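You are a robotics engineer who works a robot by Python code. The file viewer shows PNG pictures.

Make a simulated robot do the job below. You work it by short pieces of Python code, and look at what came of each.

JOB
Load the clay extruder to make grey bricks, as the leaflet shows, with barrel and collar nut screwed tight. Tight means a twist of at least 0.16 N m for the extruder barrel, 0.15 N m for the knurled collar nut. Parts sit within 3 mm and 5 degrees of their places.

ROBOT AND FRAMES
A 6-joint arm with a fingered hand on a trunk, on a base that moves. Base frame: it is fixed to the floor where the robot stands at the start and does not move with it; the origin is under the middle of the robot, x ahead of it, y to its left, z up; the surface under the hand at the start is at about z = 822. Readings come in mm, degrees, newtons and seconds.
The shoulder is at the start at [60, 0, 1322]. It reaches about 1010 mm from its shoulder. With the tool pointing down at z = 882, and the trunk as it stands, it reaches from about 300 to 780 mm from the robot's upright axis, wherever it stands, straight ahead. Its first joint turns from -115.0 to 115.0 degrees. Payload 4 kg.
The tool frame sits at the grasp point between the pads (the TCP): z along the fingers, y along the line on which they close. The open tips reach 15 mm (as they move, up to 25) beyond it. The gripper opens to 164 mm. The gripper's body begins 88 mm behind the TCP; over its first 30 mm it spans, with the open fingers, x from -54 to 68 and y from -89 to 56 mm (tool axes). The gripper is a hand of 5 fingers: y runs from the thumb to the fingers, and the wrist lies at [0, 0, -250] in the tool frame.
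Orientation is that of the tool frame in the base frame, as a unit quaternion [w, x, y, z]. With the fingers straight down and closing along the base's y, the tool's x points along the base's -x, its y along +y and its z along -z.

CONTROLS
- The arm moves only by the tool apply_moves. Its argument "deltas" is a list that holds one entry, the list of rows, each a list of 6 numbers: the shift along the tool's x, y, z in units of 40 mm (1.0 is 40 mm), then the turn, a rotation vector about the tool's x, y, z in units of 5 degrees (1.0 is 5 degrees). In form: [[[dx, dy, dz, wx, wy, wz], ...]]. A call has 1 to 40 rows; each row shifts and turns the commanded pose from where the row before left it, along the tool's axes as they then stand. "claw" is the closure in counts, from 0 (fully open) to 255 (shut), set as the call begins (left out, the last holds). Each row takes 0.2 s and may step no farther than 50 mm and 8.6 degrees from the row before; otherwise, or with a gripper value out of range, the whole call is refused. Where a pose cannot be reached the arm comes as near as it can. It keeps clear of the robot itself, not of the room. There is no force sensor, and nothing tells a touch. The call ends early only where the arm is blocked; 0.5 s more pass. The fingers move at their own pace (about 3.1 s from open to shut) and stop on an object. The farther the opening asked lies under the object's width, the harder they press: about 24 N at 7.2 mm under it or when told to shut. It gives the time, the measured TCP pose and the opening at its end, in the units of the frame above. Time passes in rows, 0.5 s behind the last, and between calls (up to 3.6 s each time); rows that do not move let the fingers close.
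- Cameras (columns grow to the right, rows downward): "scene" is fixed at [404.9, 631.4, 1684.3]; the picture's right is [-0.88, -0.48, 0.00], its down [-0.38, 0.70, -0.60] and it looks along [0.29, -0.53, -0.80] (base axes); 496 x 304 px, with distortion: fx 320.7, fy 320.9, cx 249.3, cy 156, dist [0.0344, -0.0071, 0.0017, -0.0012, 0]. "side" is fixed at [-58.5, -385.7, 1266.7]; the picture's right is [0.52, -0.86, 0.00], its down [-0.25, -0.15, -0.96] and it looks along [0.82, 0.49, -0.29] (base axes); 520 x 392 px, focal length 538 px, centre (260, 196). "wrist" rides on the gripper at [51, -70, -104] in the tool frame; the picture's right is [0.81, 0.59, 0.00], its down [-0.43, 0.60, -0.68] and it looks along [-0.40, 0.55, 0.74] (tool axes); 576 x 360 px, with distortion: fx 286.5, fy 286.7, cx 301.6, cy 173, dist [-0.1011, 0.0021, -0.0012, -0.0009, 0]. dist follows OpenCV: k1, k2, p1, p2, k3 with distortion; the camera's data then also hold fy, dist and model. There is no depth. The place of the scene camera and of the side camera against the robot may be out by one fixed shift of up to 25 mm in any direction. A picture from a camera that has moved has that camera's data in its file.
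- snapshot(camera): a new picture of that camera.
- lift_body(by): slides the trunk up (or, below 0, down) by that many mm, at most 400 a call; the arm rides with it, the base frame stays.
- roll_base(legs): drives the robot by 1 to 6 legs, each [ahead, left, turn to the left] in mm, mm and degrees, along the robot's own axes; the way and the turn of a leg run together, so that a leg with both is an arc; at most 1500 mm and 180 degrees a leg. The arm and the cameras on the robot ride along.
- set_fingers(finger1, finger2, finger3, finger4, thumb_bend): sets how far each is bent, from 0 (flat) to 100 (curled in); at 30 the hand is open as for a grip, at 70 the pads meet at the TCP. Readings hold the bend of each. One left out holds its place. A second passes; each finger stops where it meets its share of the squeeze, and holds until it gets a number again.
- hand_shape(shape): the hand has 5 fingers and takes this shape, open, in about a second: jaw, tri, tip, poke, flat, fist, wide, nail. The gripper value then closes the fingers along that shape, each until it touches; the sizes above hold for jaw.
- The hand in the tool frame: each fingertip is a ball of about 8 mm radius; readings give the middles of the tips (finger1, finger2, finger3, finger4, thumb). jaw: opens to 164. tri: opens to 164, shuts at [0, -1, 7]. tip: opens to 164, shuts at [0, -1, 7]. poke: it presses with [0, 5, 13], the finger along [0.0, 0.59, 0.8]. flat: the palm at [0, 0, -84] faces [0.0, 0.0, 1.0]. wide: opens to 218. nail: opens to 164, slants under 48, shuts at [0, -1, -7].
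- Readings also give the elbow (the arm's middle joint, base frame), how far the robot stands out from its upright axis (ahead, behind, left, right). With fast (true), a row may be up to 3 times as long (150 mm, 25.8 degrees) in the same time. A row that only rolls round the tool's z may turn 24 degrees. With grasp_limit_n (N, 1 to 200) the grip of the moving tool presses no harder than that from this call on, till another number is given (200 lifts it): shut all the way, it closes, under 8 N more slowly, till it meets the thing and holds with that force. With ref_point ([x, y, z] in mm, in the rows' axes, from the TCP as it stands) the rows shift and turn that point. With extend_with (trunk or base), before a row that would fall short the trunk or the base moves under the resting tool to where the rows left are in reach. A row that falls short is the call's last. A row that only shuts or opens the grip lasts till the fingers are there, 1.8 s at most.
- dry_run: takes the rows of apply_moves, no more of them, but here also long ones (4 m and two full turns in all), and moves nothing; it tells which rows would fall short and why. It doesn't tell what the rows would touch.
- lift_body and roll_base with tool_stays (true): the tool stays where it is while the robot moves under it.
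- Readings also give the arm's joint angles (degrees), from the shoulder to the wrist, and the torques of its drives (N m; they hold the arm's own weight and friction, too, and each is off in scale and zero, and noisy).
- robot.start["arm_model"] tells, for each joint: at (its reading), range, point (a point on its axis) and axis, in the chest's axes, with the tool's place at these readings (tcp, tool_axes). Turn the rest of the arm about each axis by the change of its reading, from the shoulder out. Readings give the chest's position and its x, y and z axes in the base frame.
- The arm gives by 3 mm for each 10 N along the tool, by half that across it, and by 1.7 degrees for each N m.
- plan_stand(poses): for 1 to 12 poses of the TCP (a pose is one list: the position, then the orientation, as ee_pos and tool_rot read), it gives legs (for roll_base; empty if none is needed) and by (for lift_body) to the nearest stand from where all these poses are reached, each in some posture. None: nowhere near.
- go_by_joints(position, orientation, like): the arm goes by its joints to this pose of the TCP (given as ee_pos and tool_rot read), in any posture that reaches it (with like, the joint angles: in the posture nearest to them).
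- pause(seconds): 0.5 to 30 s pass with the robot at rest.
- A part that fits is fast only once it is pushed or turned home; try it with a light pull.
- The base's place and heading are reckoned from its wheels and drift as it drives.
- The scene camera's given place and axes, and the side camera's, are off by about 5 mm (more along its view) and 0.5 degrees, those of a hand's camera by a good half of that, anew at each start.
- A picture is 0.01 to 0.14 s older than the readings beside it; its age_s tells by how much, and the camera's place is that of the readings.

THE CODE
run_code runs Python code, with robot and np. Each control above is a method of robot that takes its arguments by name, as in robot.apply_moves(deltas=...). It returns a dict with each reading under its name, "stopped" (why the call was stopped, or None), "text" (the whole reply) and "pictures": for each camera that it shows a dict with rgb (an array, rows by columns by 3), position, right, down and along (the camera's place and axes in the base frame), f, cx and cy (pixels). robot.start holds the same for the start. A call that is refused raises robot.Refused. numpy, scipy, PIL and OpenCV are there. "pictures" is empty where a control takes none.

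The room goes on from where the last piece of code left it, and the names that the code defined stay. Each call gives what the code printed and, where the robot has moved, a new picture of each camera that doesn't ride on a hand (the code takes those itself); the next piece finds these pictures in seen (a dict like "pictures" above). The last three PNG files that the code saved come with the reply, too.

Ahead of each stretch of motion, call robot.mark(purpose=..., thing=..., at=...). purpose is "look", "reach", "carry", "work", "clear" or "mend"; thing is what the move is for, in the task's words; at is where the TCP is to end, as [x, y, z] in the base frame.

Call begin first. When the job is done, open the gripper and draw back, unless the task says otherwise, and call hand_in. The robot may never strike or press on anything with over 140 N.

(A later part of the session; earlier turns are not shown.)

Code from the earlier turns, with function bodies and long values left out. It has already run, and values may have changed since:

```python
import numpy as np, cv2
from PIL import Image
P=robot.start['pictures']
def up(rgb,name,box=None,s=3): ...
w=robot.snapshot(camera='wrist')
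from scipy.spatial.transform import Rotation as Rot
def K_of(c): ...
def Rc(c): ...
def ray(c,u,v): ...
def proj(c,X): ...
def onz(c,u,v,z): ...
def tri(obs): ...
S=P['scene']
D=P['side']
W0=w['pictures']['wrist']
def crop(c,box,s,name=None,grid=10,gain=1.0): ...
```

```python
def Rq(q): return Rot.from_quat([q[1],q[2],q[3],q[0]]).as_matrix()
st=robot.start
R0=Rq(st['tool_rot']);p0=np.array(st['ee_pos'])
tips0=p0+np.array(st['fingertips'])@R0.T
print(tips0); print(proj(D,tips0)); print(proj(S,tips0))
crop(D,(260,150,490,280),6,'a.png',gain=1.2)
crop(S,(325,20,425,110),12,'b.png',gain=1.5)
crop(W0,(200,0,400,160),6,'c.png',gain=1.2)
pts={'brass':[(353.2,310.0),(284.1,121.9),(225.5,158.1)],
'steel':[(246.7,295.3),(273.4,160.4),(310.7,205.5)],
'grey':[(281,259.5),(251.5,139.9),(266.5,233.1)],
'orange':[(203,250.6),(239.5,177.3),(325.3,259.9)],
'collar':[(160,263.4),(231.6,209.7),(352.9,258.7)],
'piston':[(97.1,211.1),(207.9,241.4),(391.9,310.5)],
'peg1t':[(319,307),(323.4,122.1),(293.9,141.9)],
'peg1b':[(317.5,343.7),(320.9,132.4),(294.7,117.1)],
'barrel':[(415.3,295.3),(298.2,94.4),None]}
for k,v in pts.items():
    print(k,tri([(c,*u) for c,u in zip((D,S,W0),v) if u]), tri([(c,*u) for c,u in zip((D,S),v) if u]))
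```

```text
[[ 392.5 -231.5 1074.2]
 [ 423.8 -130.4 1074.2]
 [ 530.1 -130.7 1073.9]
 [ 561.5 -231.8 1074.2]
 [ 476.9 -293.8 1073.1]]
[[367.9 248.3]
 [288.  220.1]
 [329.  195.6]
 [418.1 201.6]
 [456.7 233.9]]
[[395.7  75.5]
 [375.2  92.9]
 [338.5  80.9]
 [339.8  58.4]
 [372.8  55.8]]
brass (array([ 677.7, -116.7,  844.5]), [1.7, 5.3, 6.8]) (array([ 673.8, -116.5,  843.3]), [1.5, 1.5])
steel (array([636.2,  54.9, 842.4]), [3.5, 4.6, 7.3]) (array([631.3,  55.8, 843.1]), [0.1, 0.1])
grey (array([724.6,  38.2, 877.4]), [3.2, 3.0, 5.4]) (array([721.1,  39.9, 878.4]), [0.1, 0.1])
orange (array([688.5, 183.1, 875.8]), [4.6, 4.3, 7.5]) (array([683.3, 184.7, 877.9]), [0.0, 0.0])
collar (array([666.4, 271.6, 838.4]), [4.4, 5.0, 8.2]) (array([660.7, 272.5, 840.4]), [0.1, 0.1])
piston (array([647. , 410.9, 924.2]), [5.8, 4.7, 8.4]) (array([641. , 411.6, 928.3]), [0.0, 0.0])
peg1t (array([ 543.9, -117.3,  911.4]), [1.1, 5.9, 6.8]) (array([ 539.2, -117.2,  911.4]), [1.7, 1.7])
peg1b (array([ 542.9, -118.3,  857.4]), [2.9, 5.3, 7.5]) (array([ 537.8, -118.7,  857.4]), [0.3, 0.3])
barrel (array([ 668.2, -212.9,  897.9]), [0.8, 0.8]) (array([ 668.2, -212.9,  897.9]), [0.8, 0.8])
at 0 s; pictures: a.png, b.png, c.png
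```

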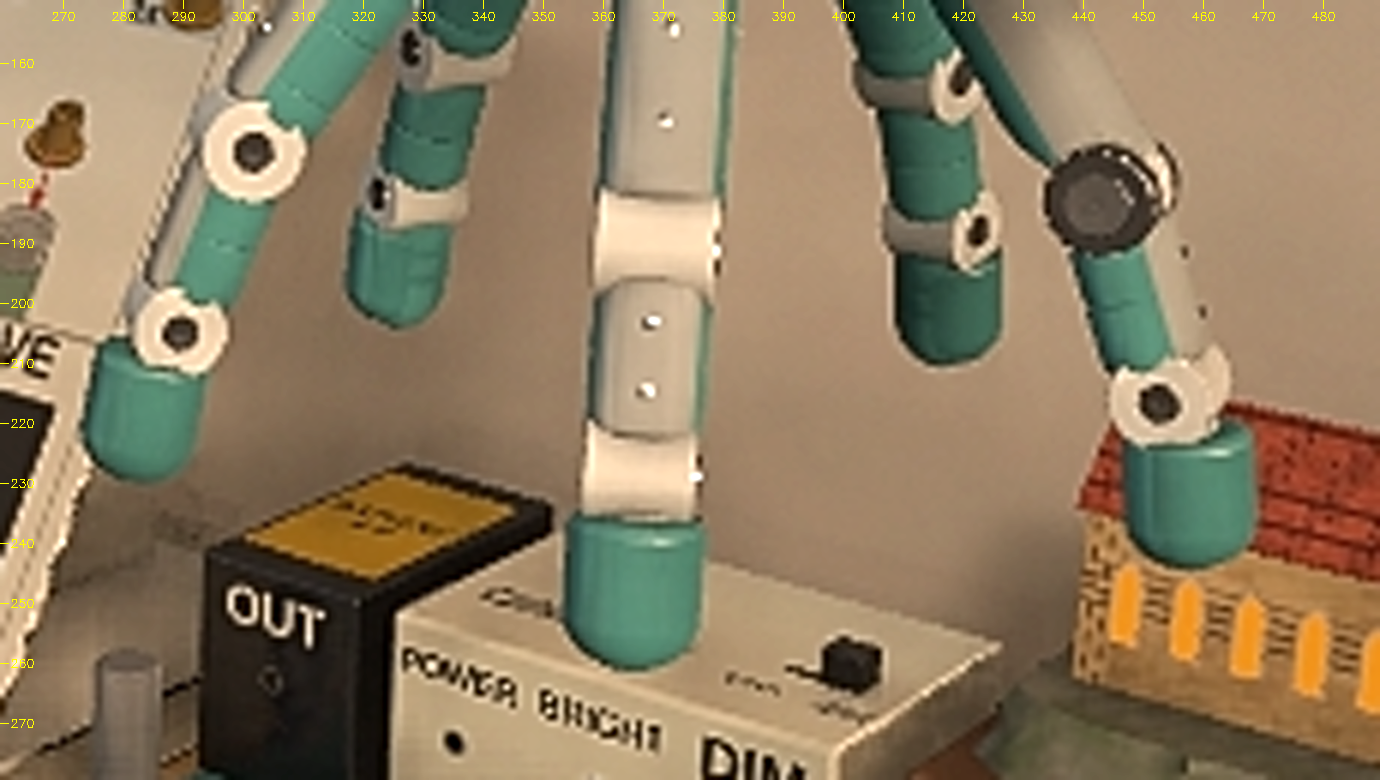

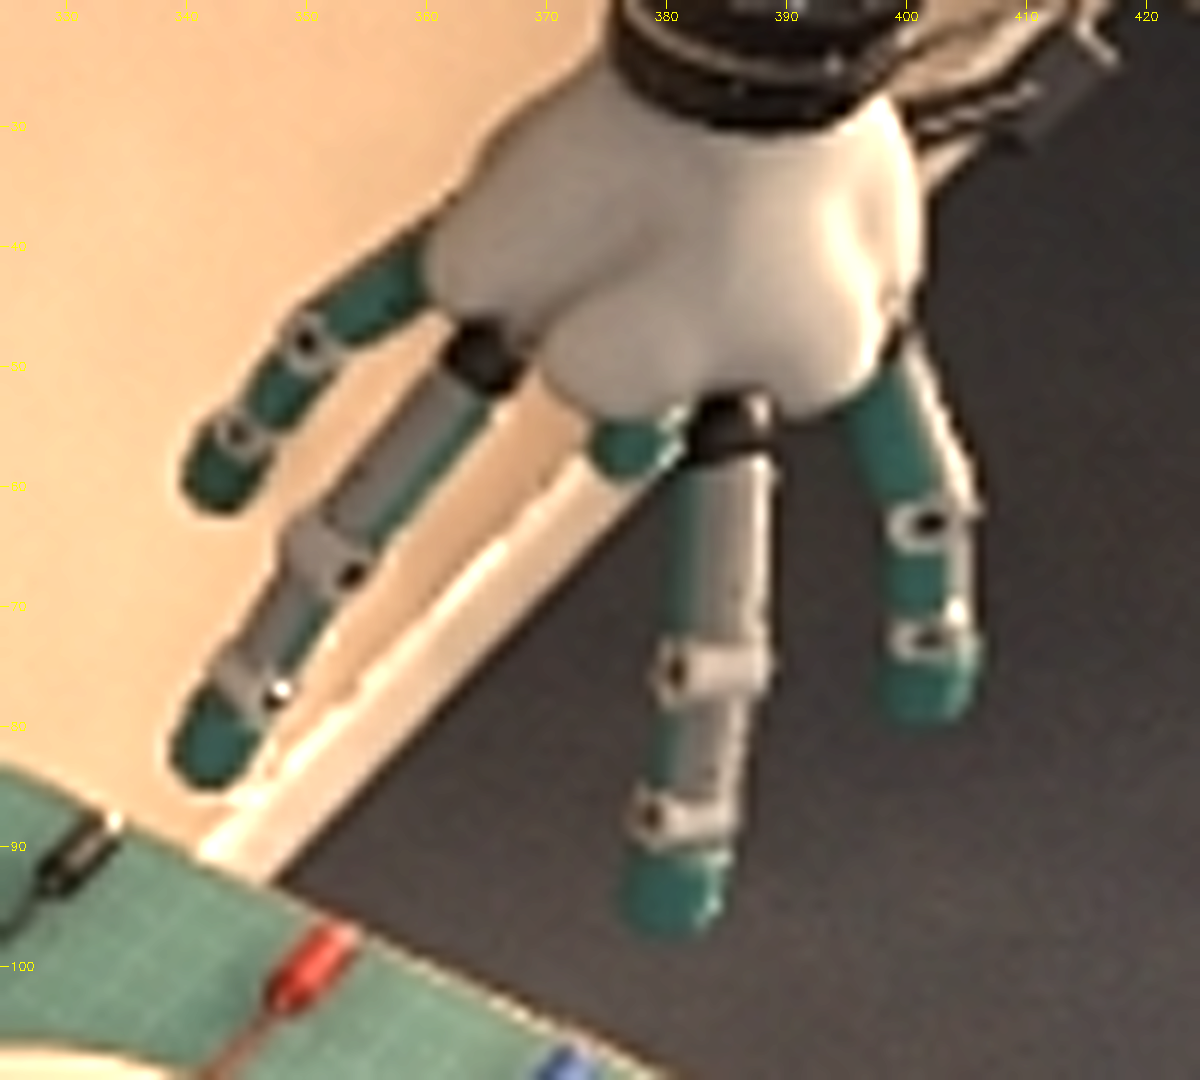

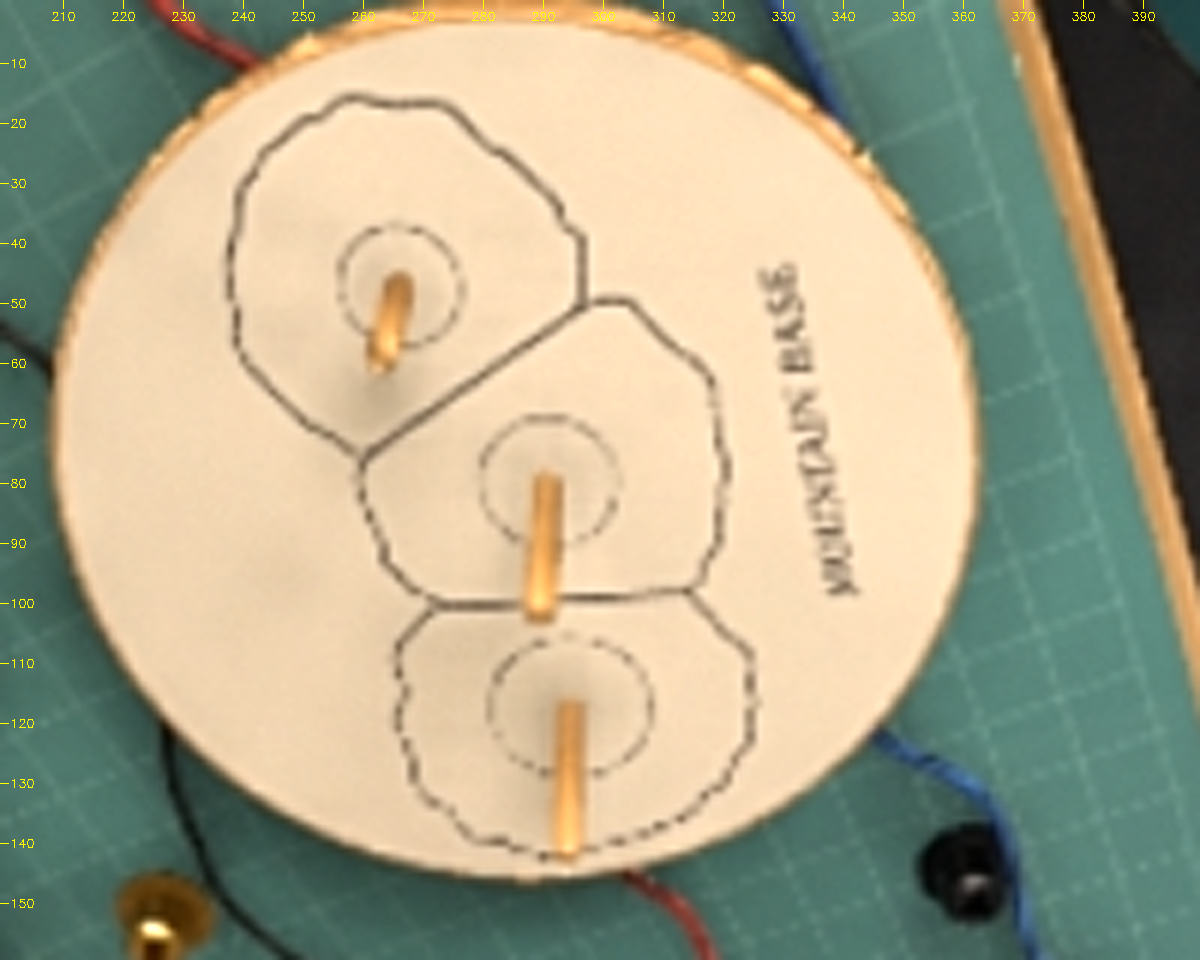

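```python
from scipy.optimize import least_squares
def adj(c,p):
    c=dict(c); R=Rc(c)
    # orthonormalise
    U,_,Vt=np.linalg.svd(R);R=U@Vt
    R2=Rot.from_rotvec(np.radians(p[3:6])).as_matrix()@R
    c['position']=np.array(c['position'],float)+R.T@p[:3]
    c['right'],c['down'],c['along']=R2
    return c
tipD=[(365.2,250.0),(282.8,220.3),(325.5,195.8),(417.3,201.7),(457.7,233.7)]
tipS=[(401.3,76.3),(380.1,94.3),(342,82),(342.8,59.3),(376.6,56.3)]
pts.update({'peg2t':[(342.2,326.0),(335.9,116.8),(289.5,101.5)],'peg2b':[(340.1,364.1),(333.1,126.6),(290.6,79.4)],
'peg3t':[(377.9,350.3),None,(262.9,59.5)],'peg3b':[(376.2,376.5),(338.3,117.8),(265.9,47)],
'basecorner':[(96.8,267.6),(240.3,248.3),(398.1,258.8)],
'dimcornerB':[(324.5,289),(252.8,132.5),(230.9,199.3)],
'leafcorner':[(257,279),(243.2,160),(283,226)]})
names=list(pts)
def res(x):
    cs=[adj(c,x[6*i:6*i+6]) for i,c in enumerate((D,S,W0))]
    sh=x[18:21]
    X=x[21:].reshape(-1,3); r=[]
    for n,Xn in zip(names,X):
        for c,u in zip(cs,pts[n]):
            if u: r+=list((proj(c,Xn)[0]-u)/0.5)
    r+=list(((proj(cs[0],tips0)-tipD)/1.5).ravel())+list(((proj(cs[1],tips0)-tipS)/0.8).ravel())
    for c,c0,xx in zip(cs[:2],(D,S),(x[0:6],x[6:12])):
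        r+=list((c['position']-c0['position']-sh)/4)+list(xx[3:]/0.35)
    r+=list(sh/12)+list(x[12:15]/2)+list(x[15:18]/0.25)
    return np.array(r)
x0=np.r_[np.zeros(21),np.concatenate([tri([(c,*u) for c,u in zip((D,S,W0),pts[n]) if u])[0] for n in names])]
o=least_squares(res,x0,loss='soft_l1');x=o.x
print(o.cost,np.round(x[:21],2))
Dc,Sc,W0c=[adj(c,x[6*i:6*i+6]) for i,c in enumerate((D,S,W0))]
X=dict(zip(names,x[21:].reshape(-1,3)))
for n in names: print(n,X[n],[ (proj(c,X[n])[0]-u).round(1).tolist() for c,u in zip((Dc,Sc,W0c),pts[n]) if u])
print(proj(Dc,tips0)-tipD,proj(Sc,tips0)-tipS)
xD,xS,xW=x[0:6].copy(),x[6:12].copy(),x[12:18].copy()
```

```text
19.05337018642969 [  4.7   2.4  18.5  -0.1  -0.1   0.3 -12.2  -2.3   8.9  -0.2  -0.1  -0.1
  -1.1  -0.7  -3.4  -0.   -0.2  -0.1  15.    2.   -6.3]
brass [ 685.8 -117.1  843.5] [[-0.0, 0.1], [-0.2, -0.5], [0.1, -0.0]]
steel [643.6  54.4 841.8] [[0.0, -0.1], [-0.0, 0.1], [-0.0, -0.1]]
grey [732.2  38.3 876.4] [[0.2, 0.3], [0.2, 0.3], [-0.0, 0.7]]
orange [695.9 182.5 875.4] [[0.2, -0.0], [-0.0, 0.1], [0.2, 0.0]]
collar [673.6 269.9 838.4] [[-0.1, -0.3], [-0.0, -0.1], [-0.1, -0.4]]
piston [654.3 408.5 924.2] [[-0.0, 0.0], [0.1, 0.1], [-0.1, 0.1]]
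peg1t [ 550.9 -118.1  911.1] [[-0.2, 0.2], [0.1, -0.6], [-0.1, 0.1]]
peg1b [ 550.  -118.6  856.7] [[-0.0, -0.1], [-0.1, 0.1], [-0.0, -0.1]]
barrel [ 679.1 -212.   897.8] [[0.0, -0.0], [0.0, 0.1]]
peg2t [ 523.1 -162.9  910.1] [[-0.1, 0.3], [0.3, -0.9], [-0.1, 0.2]]
peg2b [ 522.4 -163.6  856.5] [[0.2, -0.0], [-0.0, 0.2], [0.1, 0.0]]
peg3t [ 521.4 -210.8  893. ] [[-0.2, -0.0], [-0.1, -0.1]]
peg3b [ 521.  -211.5  856.8] [[-0.1, -0.1], [-0.2, 0.2], [-0.0, -0.2]]
basecorner [595.6 356.3 835.8] [[-0.1, 1.4], [-0.1, -0.3], [0.1, 2.8]]
dimcornerB [765.6 -32.2 824.4] [[-0.1, -0.3], [-0.0, 0.2], [-0.1, -0.3]]
leafcorner [736.4  90.  825.2] [[0.4, -0.3], [-0.1, 0.2], [0.3, -0.2]]
[[ 0.2 -0.6]
 [ 0.4 -0.4]
 [ 0.5 -0.6]
 [ 0.2  0. ]
 [-0.3  1.3]] [[-1.1  0.2]
 [-0.2 -0.3]
 [ 0.7 -0.1]
 [ 0.8 -0. ]
 [ 0.2  0.3]]
at 0 s; pictures: none, as the robot has not moved
```

```python
Z0=823.5
def vert(c,u,v,xy):
    o,r=ray(c,u,v); t=((np.array(xy[:2])-o[:2])@r[:2])/(r[:2]@r[:2]); return o+t*r
for n,b,t in [('OUT FL',(292.8,277.5),(294.5,240.8)),('OUT FR',(317.5,285.8),(319.7,249.5)),('DIM FL',(324.5,289),(325.8,251.5)),('DIM FR',(395.5,315),(398.5,274)),]:
    B=onz(Dc,*b,Z0);print(n,B,vert(Dc,*t,B))
print('OUT back',onz(Dc,327.5,226.7,893),onz(Dc,351.5,233.7,893))
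print('HALL corner',onz(Sc,279.5,107,Z0),tri([(Dc,410.5,278.5),(Sc,281,93)]))
print('leaf BR',X['leafcorner'],'BL',tri([(Dc,129,224),(Sc,139.5,255)]),'TR',tri([(Dc,310.5,129.5),(Sc,202.5,79)]),'TL',tri([(Dc,173.5,109.5),(Sc,66.5,170.5)]))
print('table edge',onz(Sc,390.5,114.5,822),onz(Sc,320,201,822),onz(Sc,252,295,822))
print('stand base',[onz(Sc,*u,835.5) for u in [(213.9,226.6),(240.3,248.3),(208.5,285),(181.5,260)]])
print('stand base D',[onz(Dc,*u,Z0) for u in [(63.5,257.3),(96.8,274.3),(139.3,259)]])
pz=X['piston']
for n,u in [('piston top',(97.1,211.1)),('green top',(98.3,221)),('green bottom',(98.5,225.3))]: print(n,vert(Dc,*u,pz))
print('barrel base',onz(Dc,411.7,341.5,Z0),onz(Sc,296.3,108.3,Z0))
print('house',tri([(Dc,439,233.5),(Sc,266.5,65.5)]))
print('tower',onz(Sc,300,22,1100))
crop(D,(420,200,520,392),5,'a.png',gain=1.2)
crop(S,(235,10,335,120),9,'b.png',gain=1.5)
def quat_yaw(a):
    R=Rot.from_euler('z',a,degrees=True).as_matrix()@np.diag([-1.,1,-1]); q=Rot.from_matrix(R).as_quat(); return [q[3],q[0],q[1],q[2]]
poses=[[679,-212,895]+quat_yaw(0),[654,408,1040]+quat_yaw(90),[654,408,960]+quat_yaw(0),[732,38,875]+quat_yaw(0),[686,-117,845]+quat_yaw(0),[674,270,842]+quat_yaw(0)]
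r=robot.plan_stand(poses=[[float(a) for a in p] for p in poses]);print(r)
```

```text
OUT FL [778.6  38.2 823.5] [779.3  36.9 897. ]
OUT FR [771.3 -16.  823.5] [771.9 -17.2 894.2]
DIM FL [766.3 -32.1 823.5] [766.  -31.5 895.6]
DIM FR [ 741.5 -169.   823.5] [ 741.3 -168.2  896. ]
OUT back [890.3  20.9 893. ] [878.6 -34.4 893. ]
HALL corner [ 738.1 -194.5  823.5] (array([ 735.9, -189.5,  896.5]), [1.0, 1.0])
leaf BR [736.4  90.  825.2] BL (array([825. , 498.1, 828.1]), [0.5, 0.5]) TR (array([ 880.1,   60.4, 1084.7]), [0.5, 0.5]) TL (array([ 968.3,  467.1, 1084.2]), [1.5, 1.5])
table edge [ 362.4 -356.3  822. ] [458.8 109.5 822. ] [512.8 442.3 822. ]
stand base [array([691.2, 338. , 835.5]), array([594.9, 356.9, 835.5]), array([618.5, 476.8, 835.5]), array([715.4, 457.9, 835.5])]
stand base D [array([618.8, 477.9, 823.5]), array([597.2, 359.4, 823.5]), array([692.8, 341.6, 823.5])]
piston top [654.4 408.5 924.2]
green top [654.8 408.1 903.6]
green bottom [654.6 408.3 894.6]
barrel base [ 676.9 -213.8  823.5] [ 679.7 -218.5  823.5]
house (array([ 809.2, -215.1,  960.1]), [10.1, 10.1])
tower [ 745.3 -316.5 1100. ]
{'stopped': None, 'text': 'legs: [[150.0, 0.0, 0.0]]\nby: 0.0', 'legs': [[150.0, 0.0, 0.0]], 'by': 0.0, 'pictures': {}}
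at 0 s; pictures: scene, side, a.png, b.png
```

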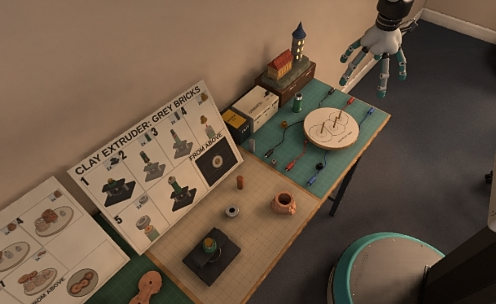

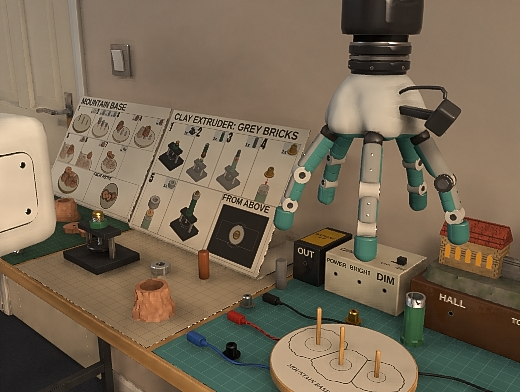

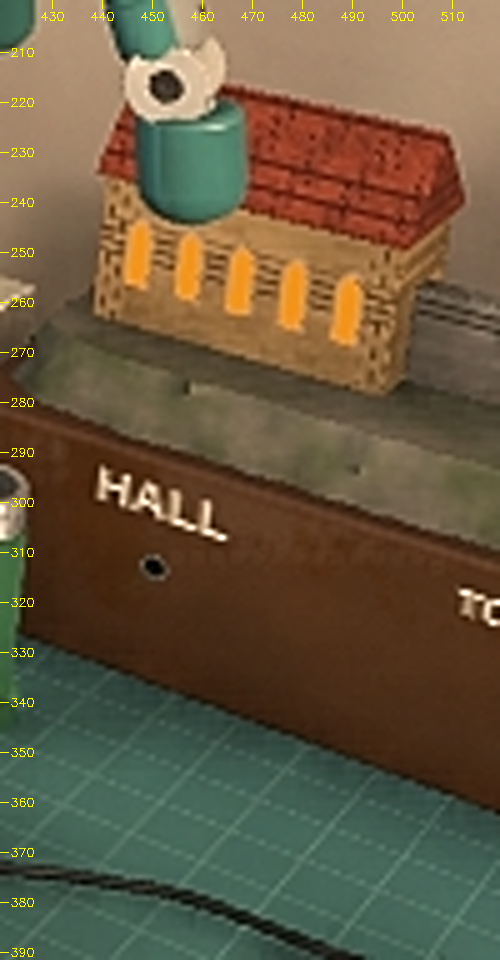

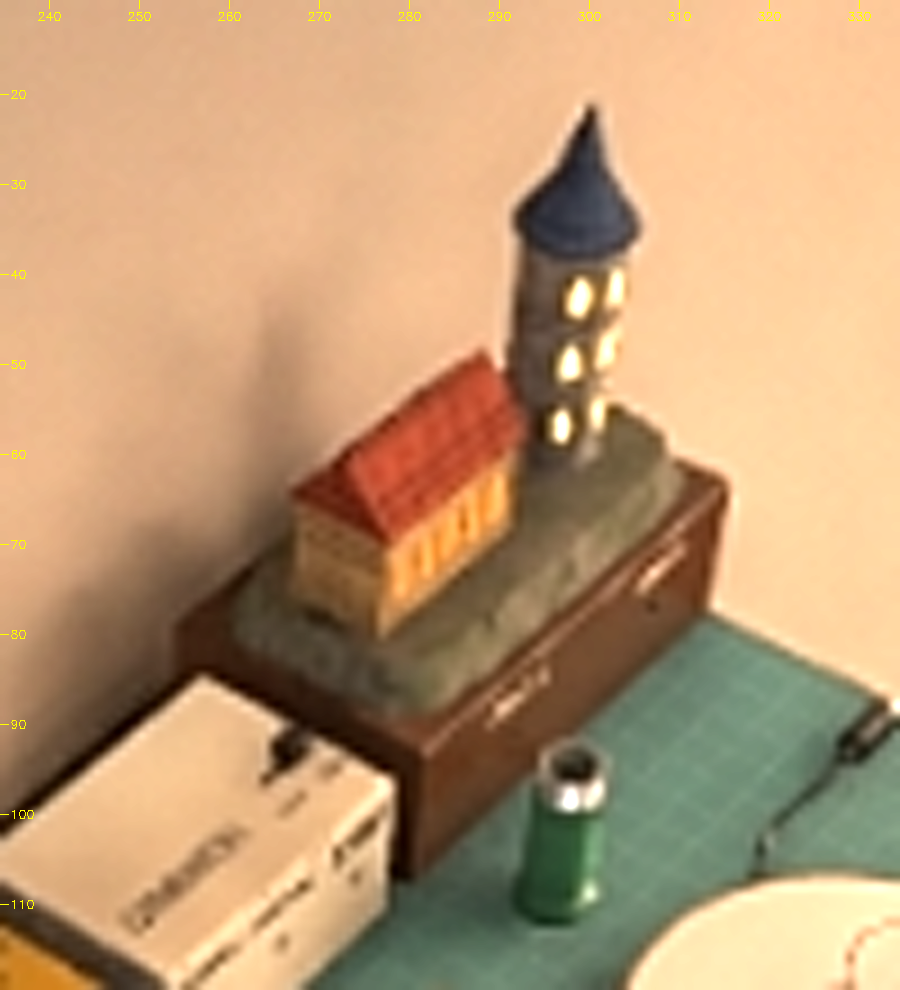

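```python
RD=np.diag([-1.,1,-1])
def Ryaw(a): return Rot.from_euler('z',a,degrees=True).as_matrix()@RD
def yaw_of(R): 
    M=R@RD; return np.degrees(np.arctan2(M[1,0]-M[0,1],M[0,0]+M[1,1]))
def rows_from(p,R,poses):
    rows=[]
    for p2,R2 in poses:
        d=R.T@(np.array(p2)-p)/40; wv=np.degrees(Rot.from_matrix(R.T@R2).as_rotvec())/5
        rows.append([float(a) for a in np.r_[d,wv]]); p,R=np.array(p2,float),R2
    return rows
def lin(p,a,p2,a2,step=40,astep=8):
    p=np.array(p,float);p2=np.array(p2,float)
    n=int(max(1,np.ceil(np.linalg.norm(p2-p)/step),np.ceil(abs(a2-a)/astep)))
    return [(p+(p2-p)*k/n,Ryaw(a+(a2-a)*k/n)) for k in range(1,n+1)]
for tgt,a in [([679,-212,895],0),([654,408,1040],90),([654,408,960],90),([654,408,1100],90),([732,38,875],0),([686,-117,845],0),([674,270,842],0)]:
    r=robot.dry_run(deltas=[rows_from(p0,R0,lin(p0,0,tgt,a))])
    print(tgt,a,r['text'])
print('house corner', tri([(Dc,439,262.5),(Sc,276.7,80)]), tri([(Dc,438.7,234),(Sc,277.3,69.5)]),tri([(Dc,500,249),(Sc,293,57.5)]),tri([(Dc,509,226.5),(Sc,288.3,48.3)]))
```

```text
[679, -212, 895] 0 every row is in reach
fingertips at the last pose, as now bent (base frame): [[594.0, -241.0, 888.0], [626.0, -140.0, 887.0], [732.0, -140.0, 888.0], [764.0, -241.0, 888.0], [679.0, -303.0, 888.0]]
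[654, 408, 1040] 90 every row is in reach
fingertips at the last pose, as now bent (base frame): [[681.0, 322.0, 1031.0], [580.0, 354.0, 1031.0], [580.0, 460.0, 1031.0], [681.0, 492.0, 1031.0], [743.0, 407.0, 1031.0]]
[654, 408, 960] 90 every row is in reach
fingertips at the last pose, as now bent (base frame): [[682.0, 322.0, 952.0], [581.0, 355.0, 952.0], [581.0, 461.0, 952.0], [682.0, 492.0, 952.0], [744.0, 407.0, 952.0]]
[654, 408, 1100] 90 every row is in reach
fingertips at the last pose, as now bent (base frame): [[681.0, 323.0, 1092.0], [580.0, 355.0, 1092.0], [580.0, 461.0, 1091.0], [681.0, 493.0, 1092.0], [743.0, 408.0, 1092.0]]
[732, 38, 875] 0 every row is in reach
fingertips at the last pose, as now bent (base frame): [[647.0, 9.0, 868.0], [679.0, 110.0, 867.0], [785.0, 110.0, 868.0], [817.0, 9.0, 868.0], [732.0, -53.0, 868.0]]
[686, -117, 845] 0 every row is in reach
fingertips at the last pose, as now bent (base frame): [[601.0, -146.0, 838.0], [633.0, -45.0, 838.0], [739.0, -45.0, 838.0], [771.0, -146.0, 838.0], [686.0, -208.0, 838.0]]
[674, 270, 842] 0 every row is in reach
fingertips at the last pose, as now bent (base frame): [[588.0, 242.0, 834.0], [620.0, 343.0, 834.0], [726.0, 343.0, 834.0], [758.0, 242.0, 835.0], [673.0, 180.0, 834.0]]
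house corner (array([ 770.5, -222.4,  917.9]), [0.8, 0.8]) (array([ 769.8, -218.1,  965.9]), [1.9, 1.9]) (array([ 750.2, -307.9,  966.2]), [0.7, 0.7]) (array([ 774.1, -313. ,  993.7]), [0.3, 0.3])
at 0 s; pictures: scene, side
```

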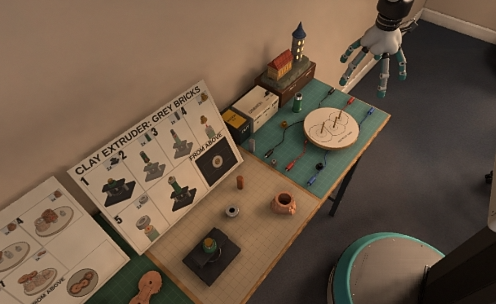

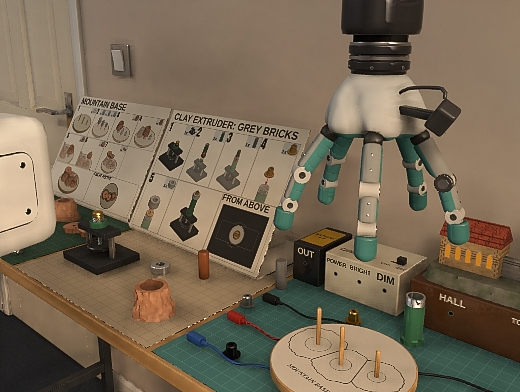

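```python
from scipy.interpolate import PchipInterpolator
LOG=[];WP=[]
cmd={'p':p0.copy(),'a':0.0,'R':R0.copy()}
def rd(r,show=True):
    p=np.array(r['ee_pos']);R=Rq(r['tool_rot']);t=np.array(r['fingertips'])
    A=np.c_[2*t[:,:2],np.ones(5)];s=np.linalg.lstsq(A,(t[:,:2]**2).sum(1),rcond=None)[0]
    rad=np.sqrt(s[2]+s[0]**2+s[1]**2);c=np.r_[s[:2],t[:,2].mean()]
    out=dict(p=p,R=R,t=t,c=c,rad=rad,cw=p+R@c,r=r,yaw=yaw_of(R),cmd=cmd['p'].copy(),ca=cmd['a'])
    LOG.append(out)
    if show:
        print('t',r['time_s'],'stopped',r['stopped'],'pos',p,'err',p-cmd['p'],'yaw %.1f (cmd %.1f)'%(out['yaw'],cmd['a']),'tilt',np.degrees(R[:2,2]).round(2).tolist(),'gap',r['finger_gap'])
        print('  q',r['joint angles'],'tau',r['joint torques'],'trunk',r['trunk travel left (down, up)'])
        print('  tips',t.tolist(),'circle',c,'r %.1f'%rad,'world',out['cw'])
    return out
def smooth(way,v=35,av=7.5,blend=25,ease=2):
    # way: list of (x,y,z,yaw); polyline with rounded corners and eased speed
    W=np.array([np.r_[cmd['p'],cmd['a']]]+[list(a) for a in way],float)
    sc=np.array([1,1,1,v/av])
    def seg(a,b): d=(b-a); return max(np.linalg.norm(d[:3]),abs(d[3])*v/av)
    dense=[W[0]]
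    for i in range(1,len(W)):
        if i<len(W)-1:
            l1=seg(W[i-1],W[i]);l2=seg(W[i],W[i+1])
            bl=blend[i-1] if isinstance(blend,(list,tuple)) else blend
            A=W[i]+(W[i-1]-W[i])*min(.5,bl/l1);B=W[i]+(W[i+1]-W[i])*min(.5,bl/l2)
            for t in np.linspace(0,1,15): dense.append((1-t)**2*A+2*t*(1-t)*W[i]+t*t*B)
        else: dense.append(W[i])
    dense=np.array(dense);s=np.r_[0,np.cumsum([seg(a,b)+1e-9 for a,b in zip(dense[:-1],dense[1:])])]
    L=s[-1];n=1
    while True:
        wgt=np.array([min(1,(k+1)/(ease+1),(n-k)/(ease+1)) for k in range(n)])
        if wgt.sum()*v>=L: break
        n+=1
    ss=np.cumsum(wgt)/wgt.sum()*L
    return np.array([[np.interp(a,s,dense[:,j]) for j in range(4)] for a in ss])
def run(Q,dry=False,show=True,**kw):
    poses=[(q[:3],Ryaw(q[3])) for q in np.array(Q,float)]
    rows=rows_from(cmd['p'],cmd['R'],poses)
    if dry: return robot.dry_run(deltas=[rows])['text']
    r=robot.apply_moves(deltas=[rows],**kw)
    cmd['p']=np.array(Q[-1][:3],float);cmd['a']=float(Q[-1][3]);cmd['R']=poses[-1][1]
    if r['stopped']: print(r['text'])
    return rd(r,show)
def snapw(name=None,s=2,tag=''):
    c=robot.snapshot(camera='wrist')['pictures']['wrist'];WP.append(dict(c=c,st=LOG[-1],tag=tag))
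    if name: crop(c,(0,0,576,360),s,name,grid=20,gain=1.2)
    return c
def claw_for(gap): return int(round(255*(1-gap/164)))
Q=smooth([(679,-212,975,30)]);print(Q,run(Q,dry=True))
robot.mark(purpose='reach',thing='extruder barrel',at=[679,-212,891])
o=run(Q,claw=claw_for(100));print(o['r']['text'])
c=snapw('w.png',tag='barrel hover')
```

```text
[[ 486.6 -203.8 1076.     1.4]
 [ 505.9 -204.6 1065.9    4.3]
 [ 534.7 -205.9 1050.7    8.6]
 [ 563.6 -207.1 1035.6   12.9]
 [ 592.4 -208.3 1020.4   17.1]
 [ 621.3 -209.5 1005.3   21.4]
 [ 650.1 -210.8  990.1   25.7]
 [ 669.4 -211.6  980.    28.6]
 [ 679.  -212.   975.    30. ]] every row is in reach
fingertips at the last pose, as now bent (base frame): [[619.0, -279.0, 968.0], [596.0, -176.0, 968.0], [688.0, -123.0, 968.0], [766.0, -194.0, 968.0], [724.0, -290.0, 968.0]]
t 2.9 stopped None pos [ 678.5 -211.   974. ] err [-0.5  1.  -1. ] yaw 30.1 (cmd 30.0) tilt [0.22, 0.06] gap 99.7
  q [19.0, 59.4, 0.0, 72.7, 0.2, 47.6, -139.3] tau [-0.03, -29.33, 1.18, -7.06, -0.08, -0.48, -0.02] trunk [-850.0, 140.0]
  tips [[54.9, -17.7, 6.7], [33.3, 47.0, 6.6], [-34.1, 46.7, 7.4], [-54.4, -18.4, 6.6], [0.4, -58.1, 5.2]] circle [ 0.  -0.1  6.5] r 57.7 world [ 678.5 -211.1  967.5]
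time_s: 2.9
ee_pos: [678.5, -211.0, 974.0]
tool_rot: [0.002, -0.26, 0.966, 0.0]
finger_gap: 99.7
shape: jaw
bend: [46.0, 46.0, 46.0, 46.0, 46.0]
fingertips: [[54.9, -17.7, 6.7], [33.3, 47.0, 6.6], [-34.1, 46.7, 7.4], [-54.4, -18.4, 6.6], [0.4, -58.1, 5.2]]
joint angles: [19.0, 59.4, 0.0, 72.7, 0.2, 47.6, -139.3]
joint torques: [-0.03, -29.33, 1.18, -7.06, -0.08, -0.48, -0.02]
elbow: [364.2, -103.7, 1470.8]
joints allow a turn about the tool's z of: [310.0, -30.0]
trunk travel left (down, up): [-850.0, 140.0]
robot x, y, heading: [2.8, 2.0, -0.2]
stands out: [764.0, 308.0, 308.0, 328.0]
chest position: [3.1, 0.5, 1321.2]
chest axes: [[1.0, 0.0, -0.0021], [0.0, 1.0, 0.0], [0.0021, 0.0, 1.0]]
at 3 s; pictures: scene, side, w.png
```

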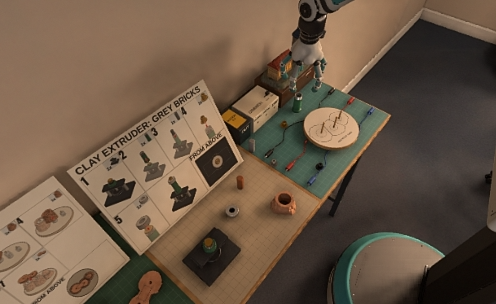

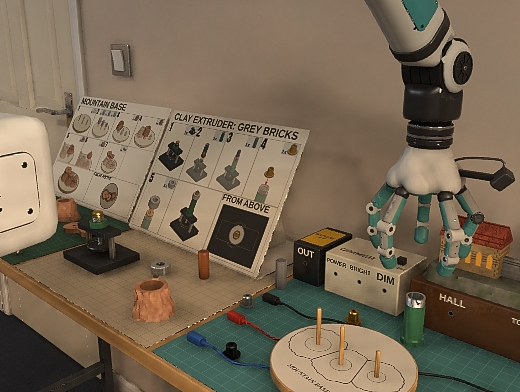

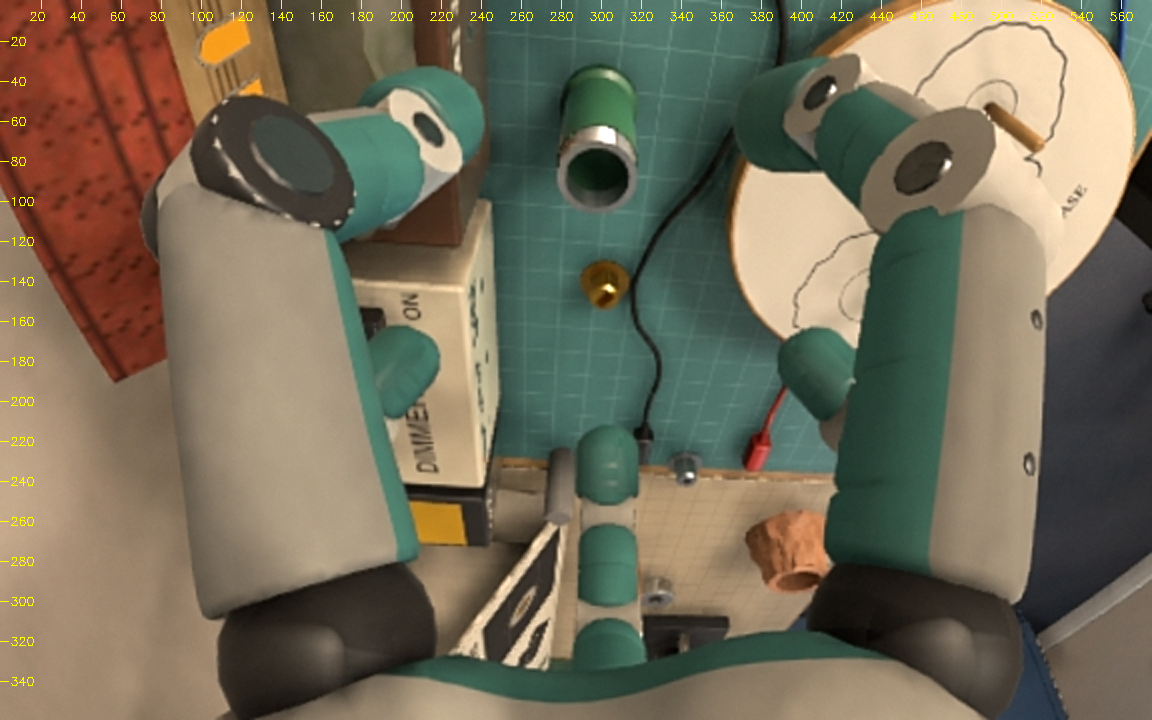

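```python
W1=c
crop(W1,(255,20,355,165),9,'a.png',gain=1.3)
crop(seen['side'],(350,130,520,360),6,'b.png',gain=1.3)
W1c=adj(W1,xW)
print(W1['position'],o['p']+o['R']@[51,-70,-104])
def circ(cen,r,n=36): 
    t=np.linspace(0,2*np.pi,n,endpoint=False); return np.array(cen)+np.c_[r*np.cos(t),r*np.sin(t),0*t]
pp=proj(W1c,circ(X['barrel'],14));print(pp.min(0),pp.max(0),proj(W1c,X['barrel']),proj(W1c,X['brass']))
print(proj(W1c,o['p']+o['t']@o['R'].T))
```

```text
[ 669.2 -299.  1078.2] [ 669.1 -297.3 1077.9]
[281.1  69.7] [321.8 107.2] [[301.4  89.2]] [[304.3 149.6]]
[[386.9  64.4]
 [400.7 179.8]
 [302.4 223.2]
 [203.4 178.8]
 [218.4  64.5]]
at 3 s; pictures: a.png, b.png
```

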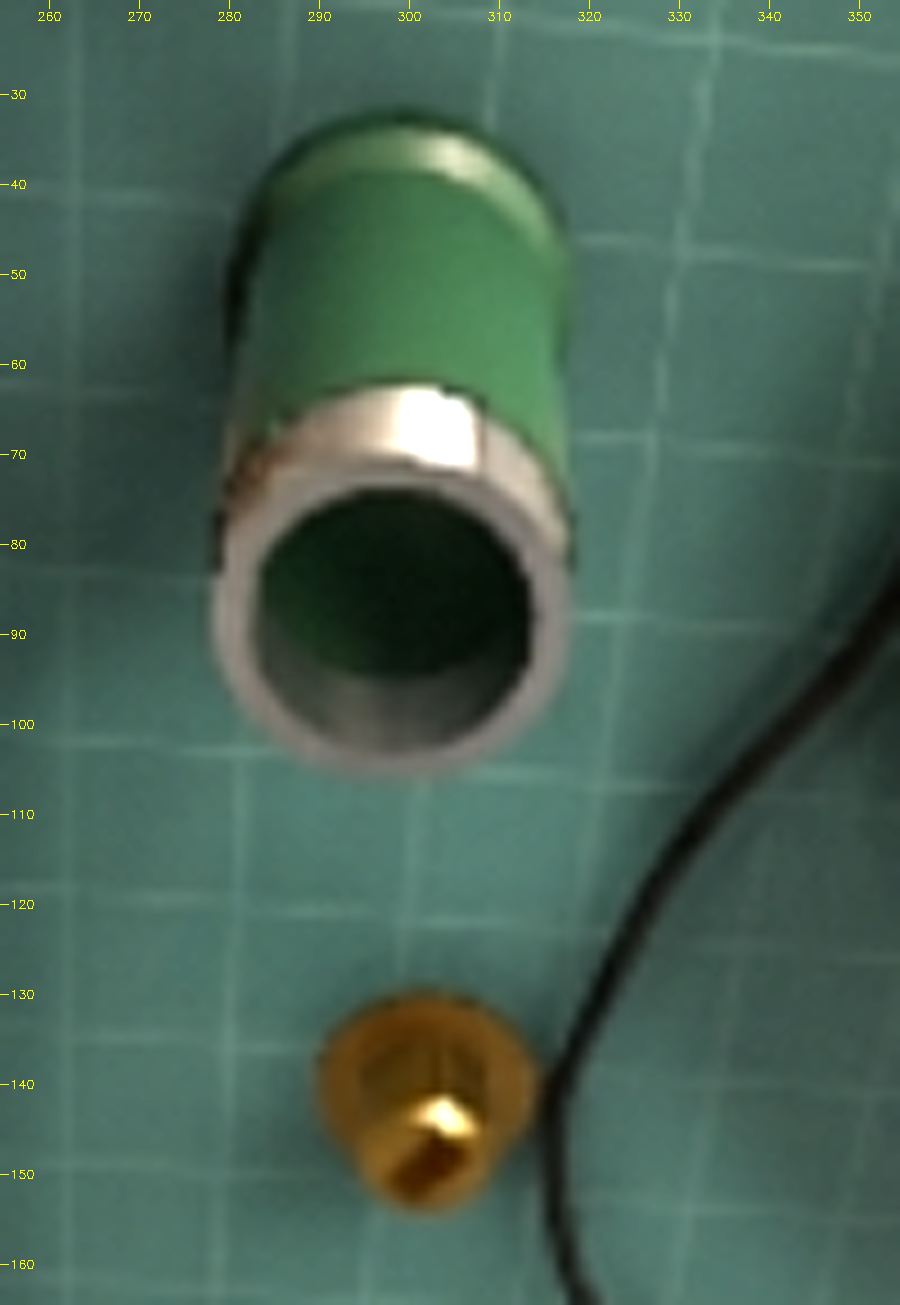

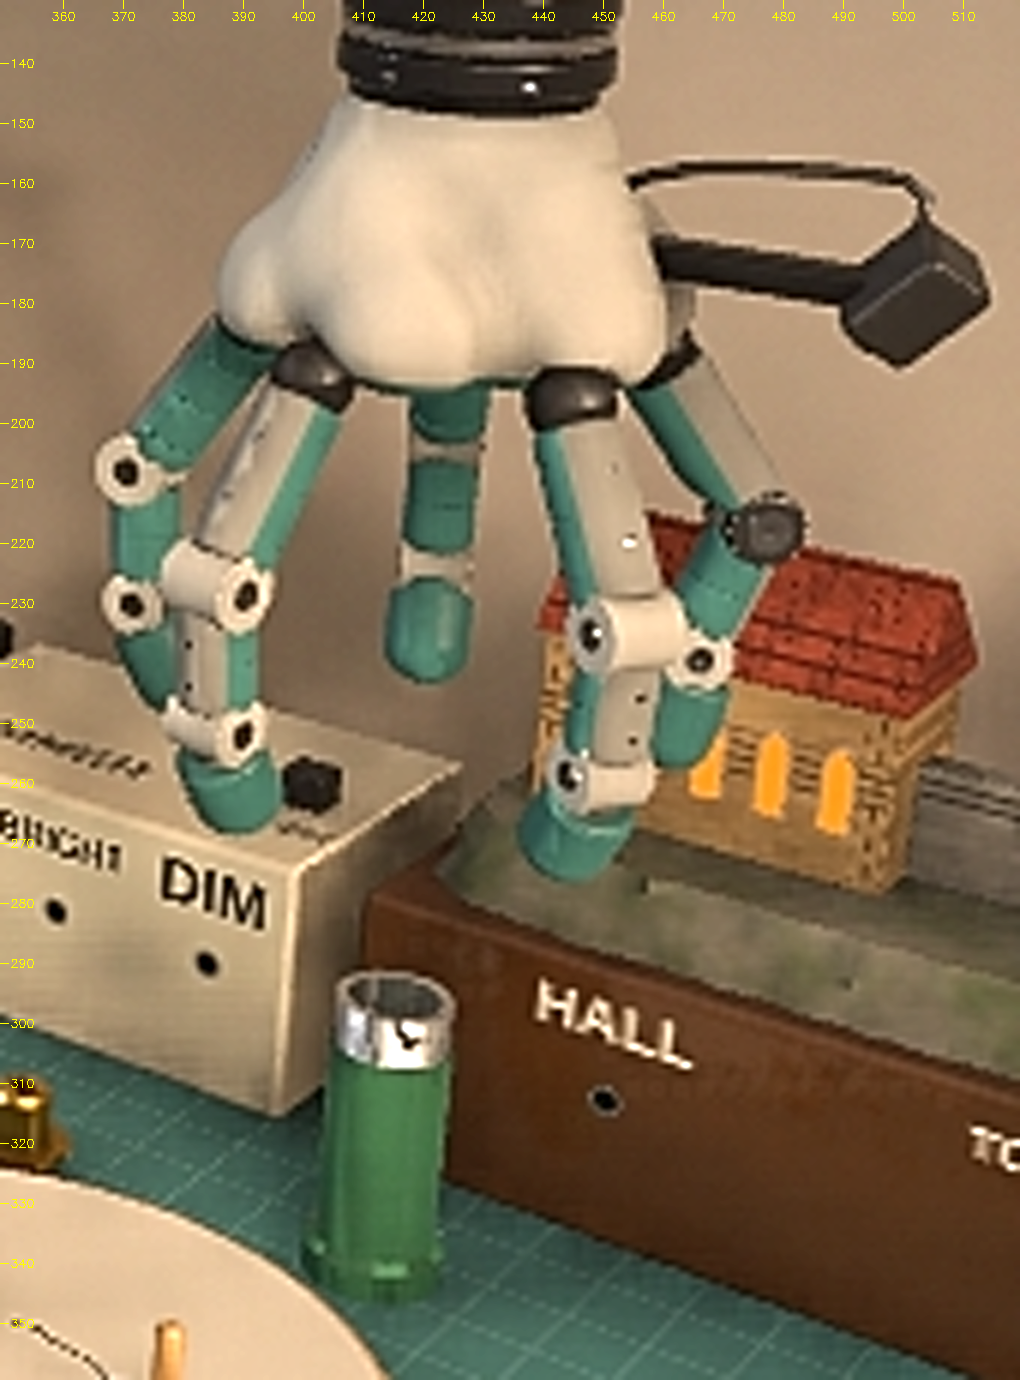

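```python
crop(W1,(235,195,420,335),7,'a.png',gain=1.3)
crop(W1,(440,0,576,120),8,'b.png',gain=1.1)
crop(W1,(160,20,440,215),5,'c.png',gain=1.2)
for wp,stt in ((W0,dict(p=p0,R=R0)),(W1,o)):
    print(stt['R'].T@(wp['position']-stt['p']), np.round(Rc(wp)@stt['R'],4).tolist())
```

```text
[  50.9  -71.2 -102.7] [[0.8095, 0.5872, 0.0011], [-0.4315, 0.5962, -0.6771], [-0.3983, 0.5475, 0.7359]]
[  51.8  -71.6 -104.3] [[0.8087, 0.5882, -0.0016], [-0.4334, 0.5939, -0.6778], [-0.3977, 0.5489, 0.7352]]
at 3 s; pictures: a.png, b.png, c.png
```

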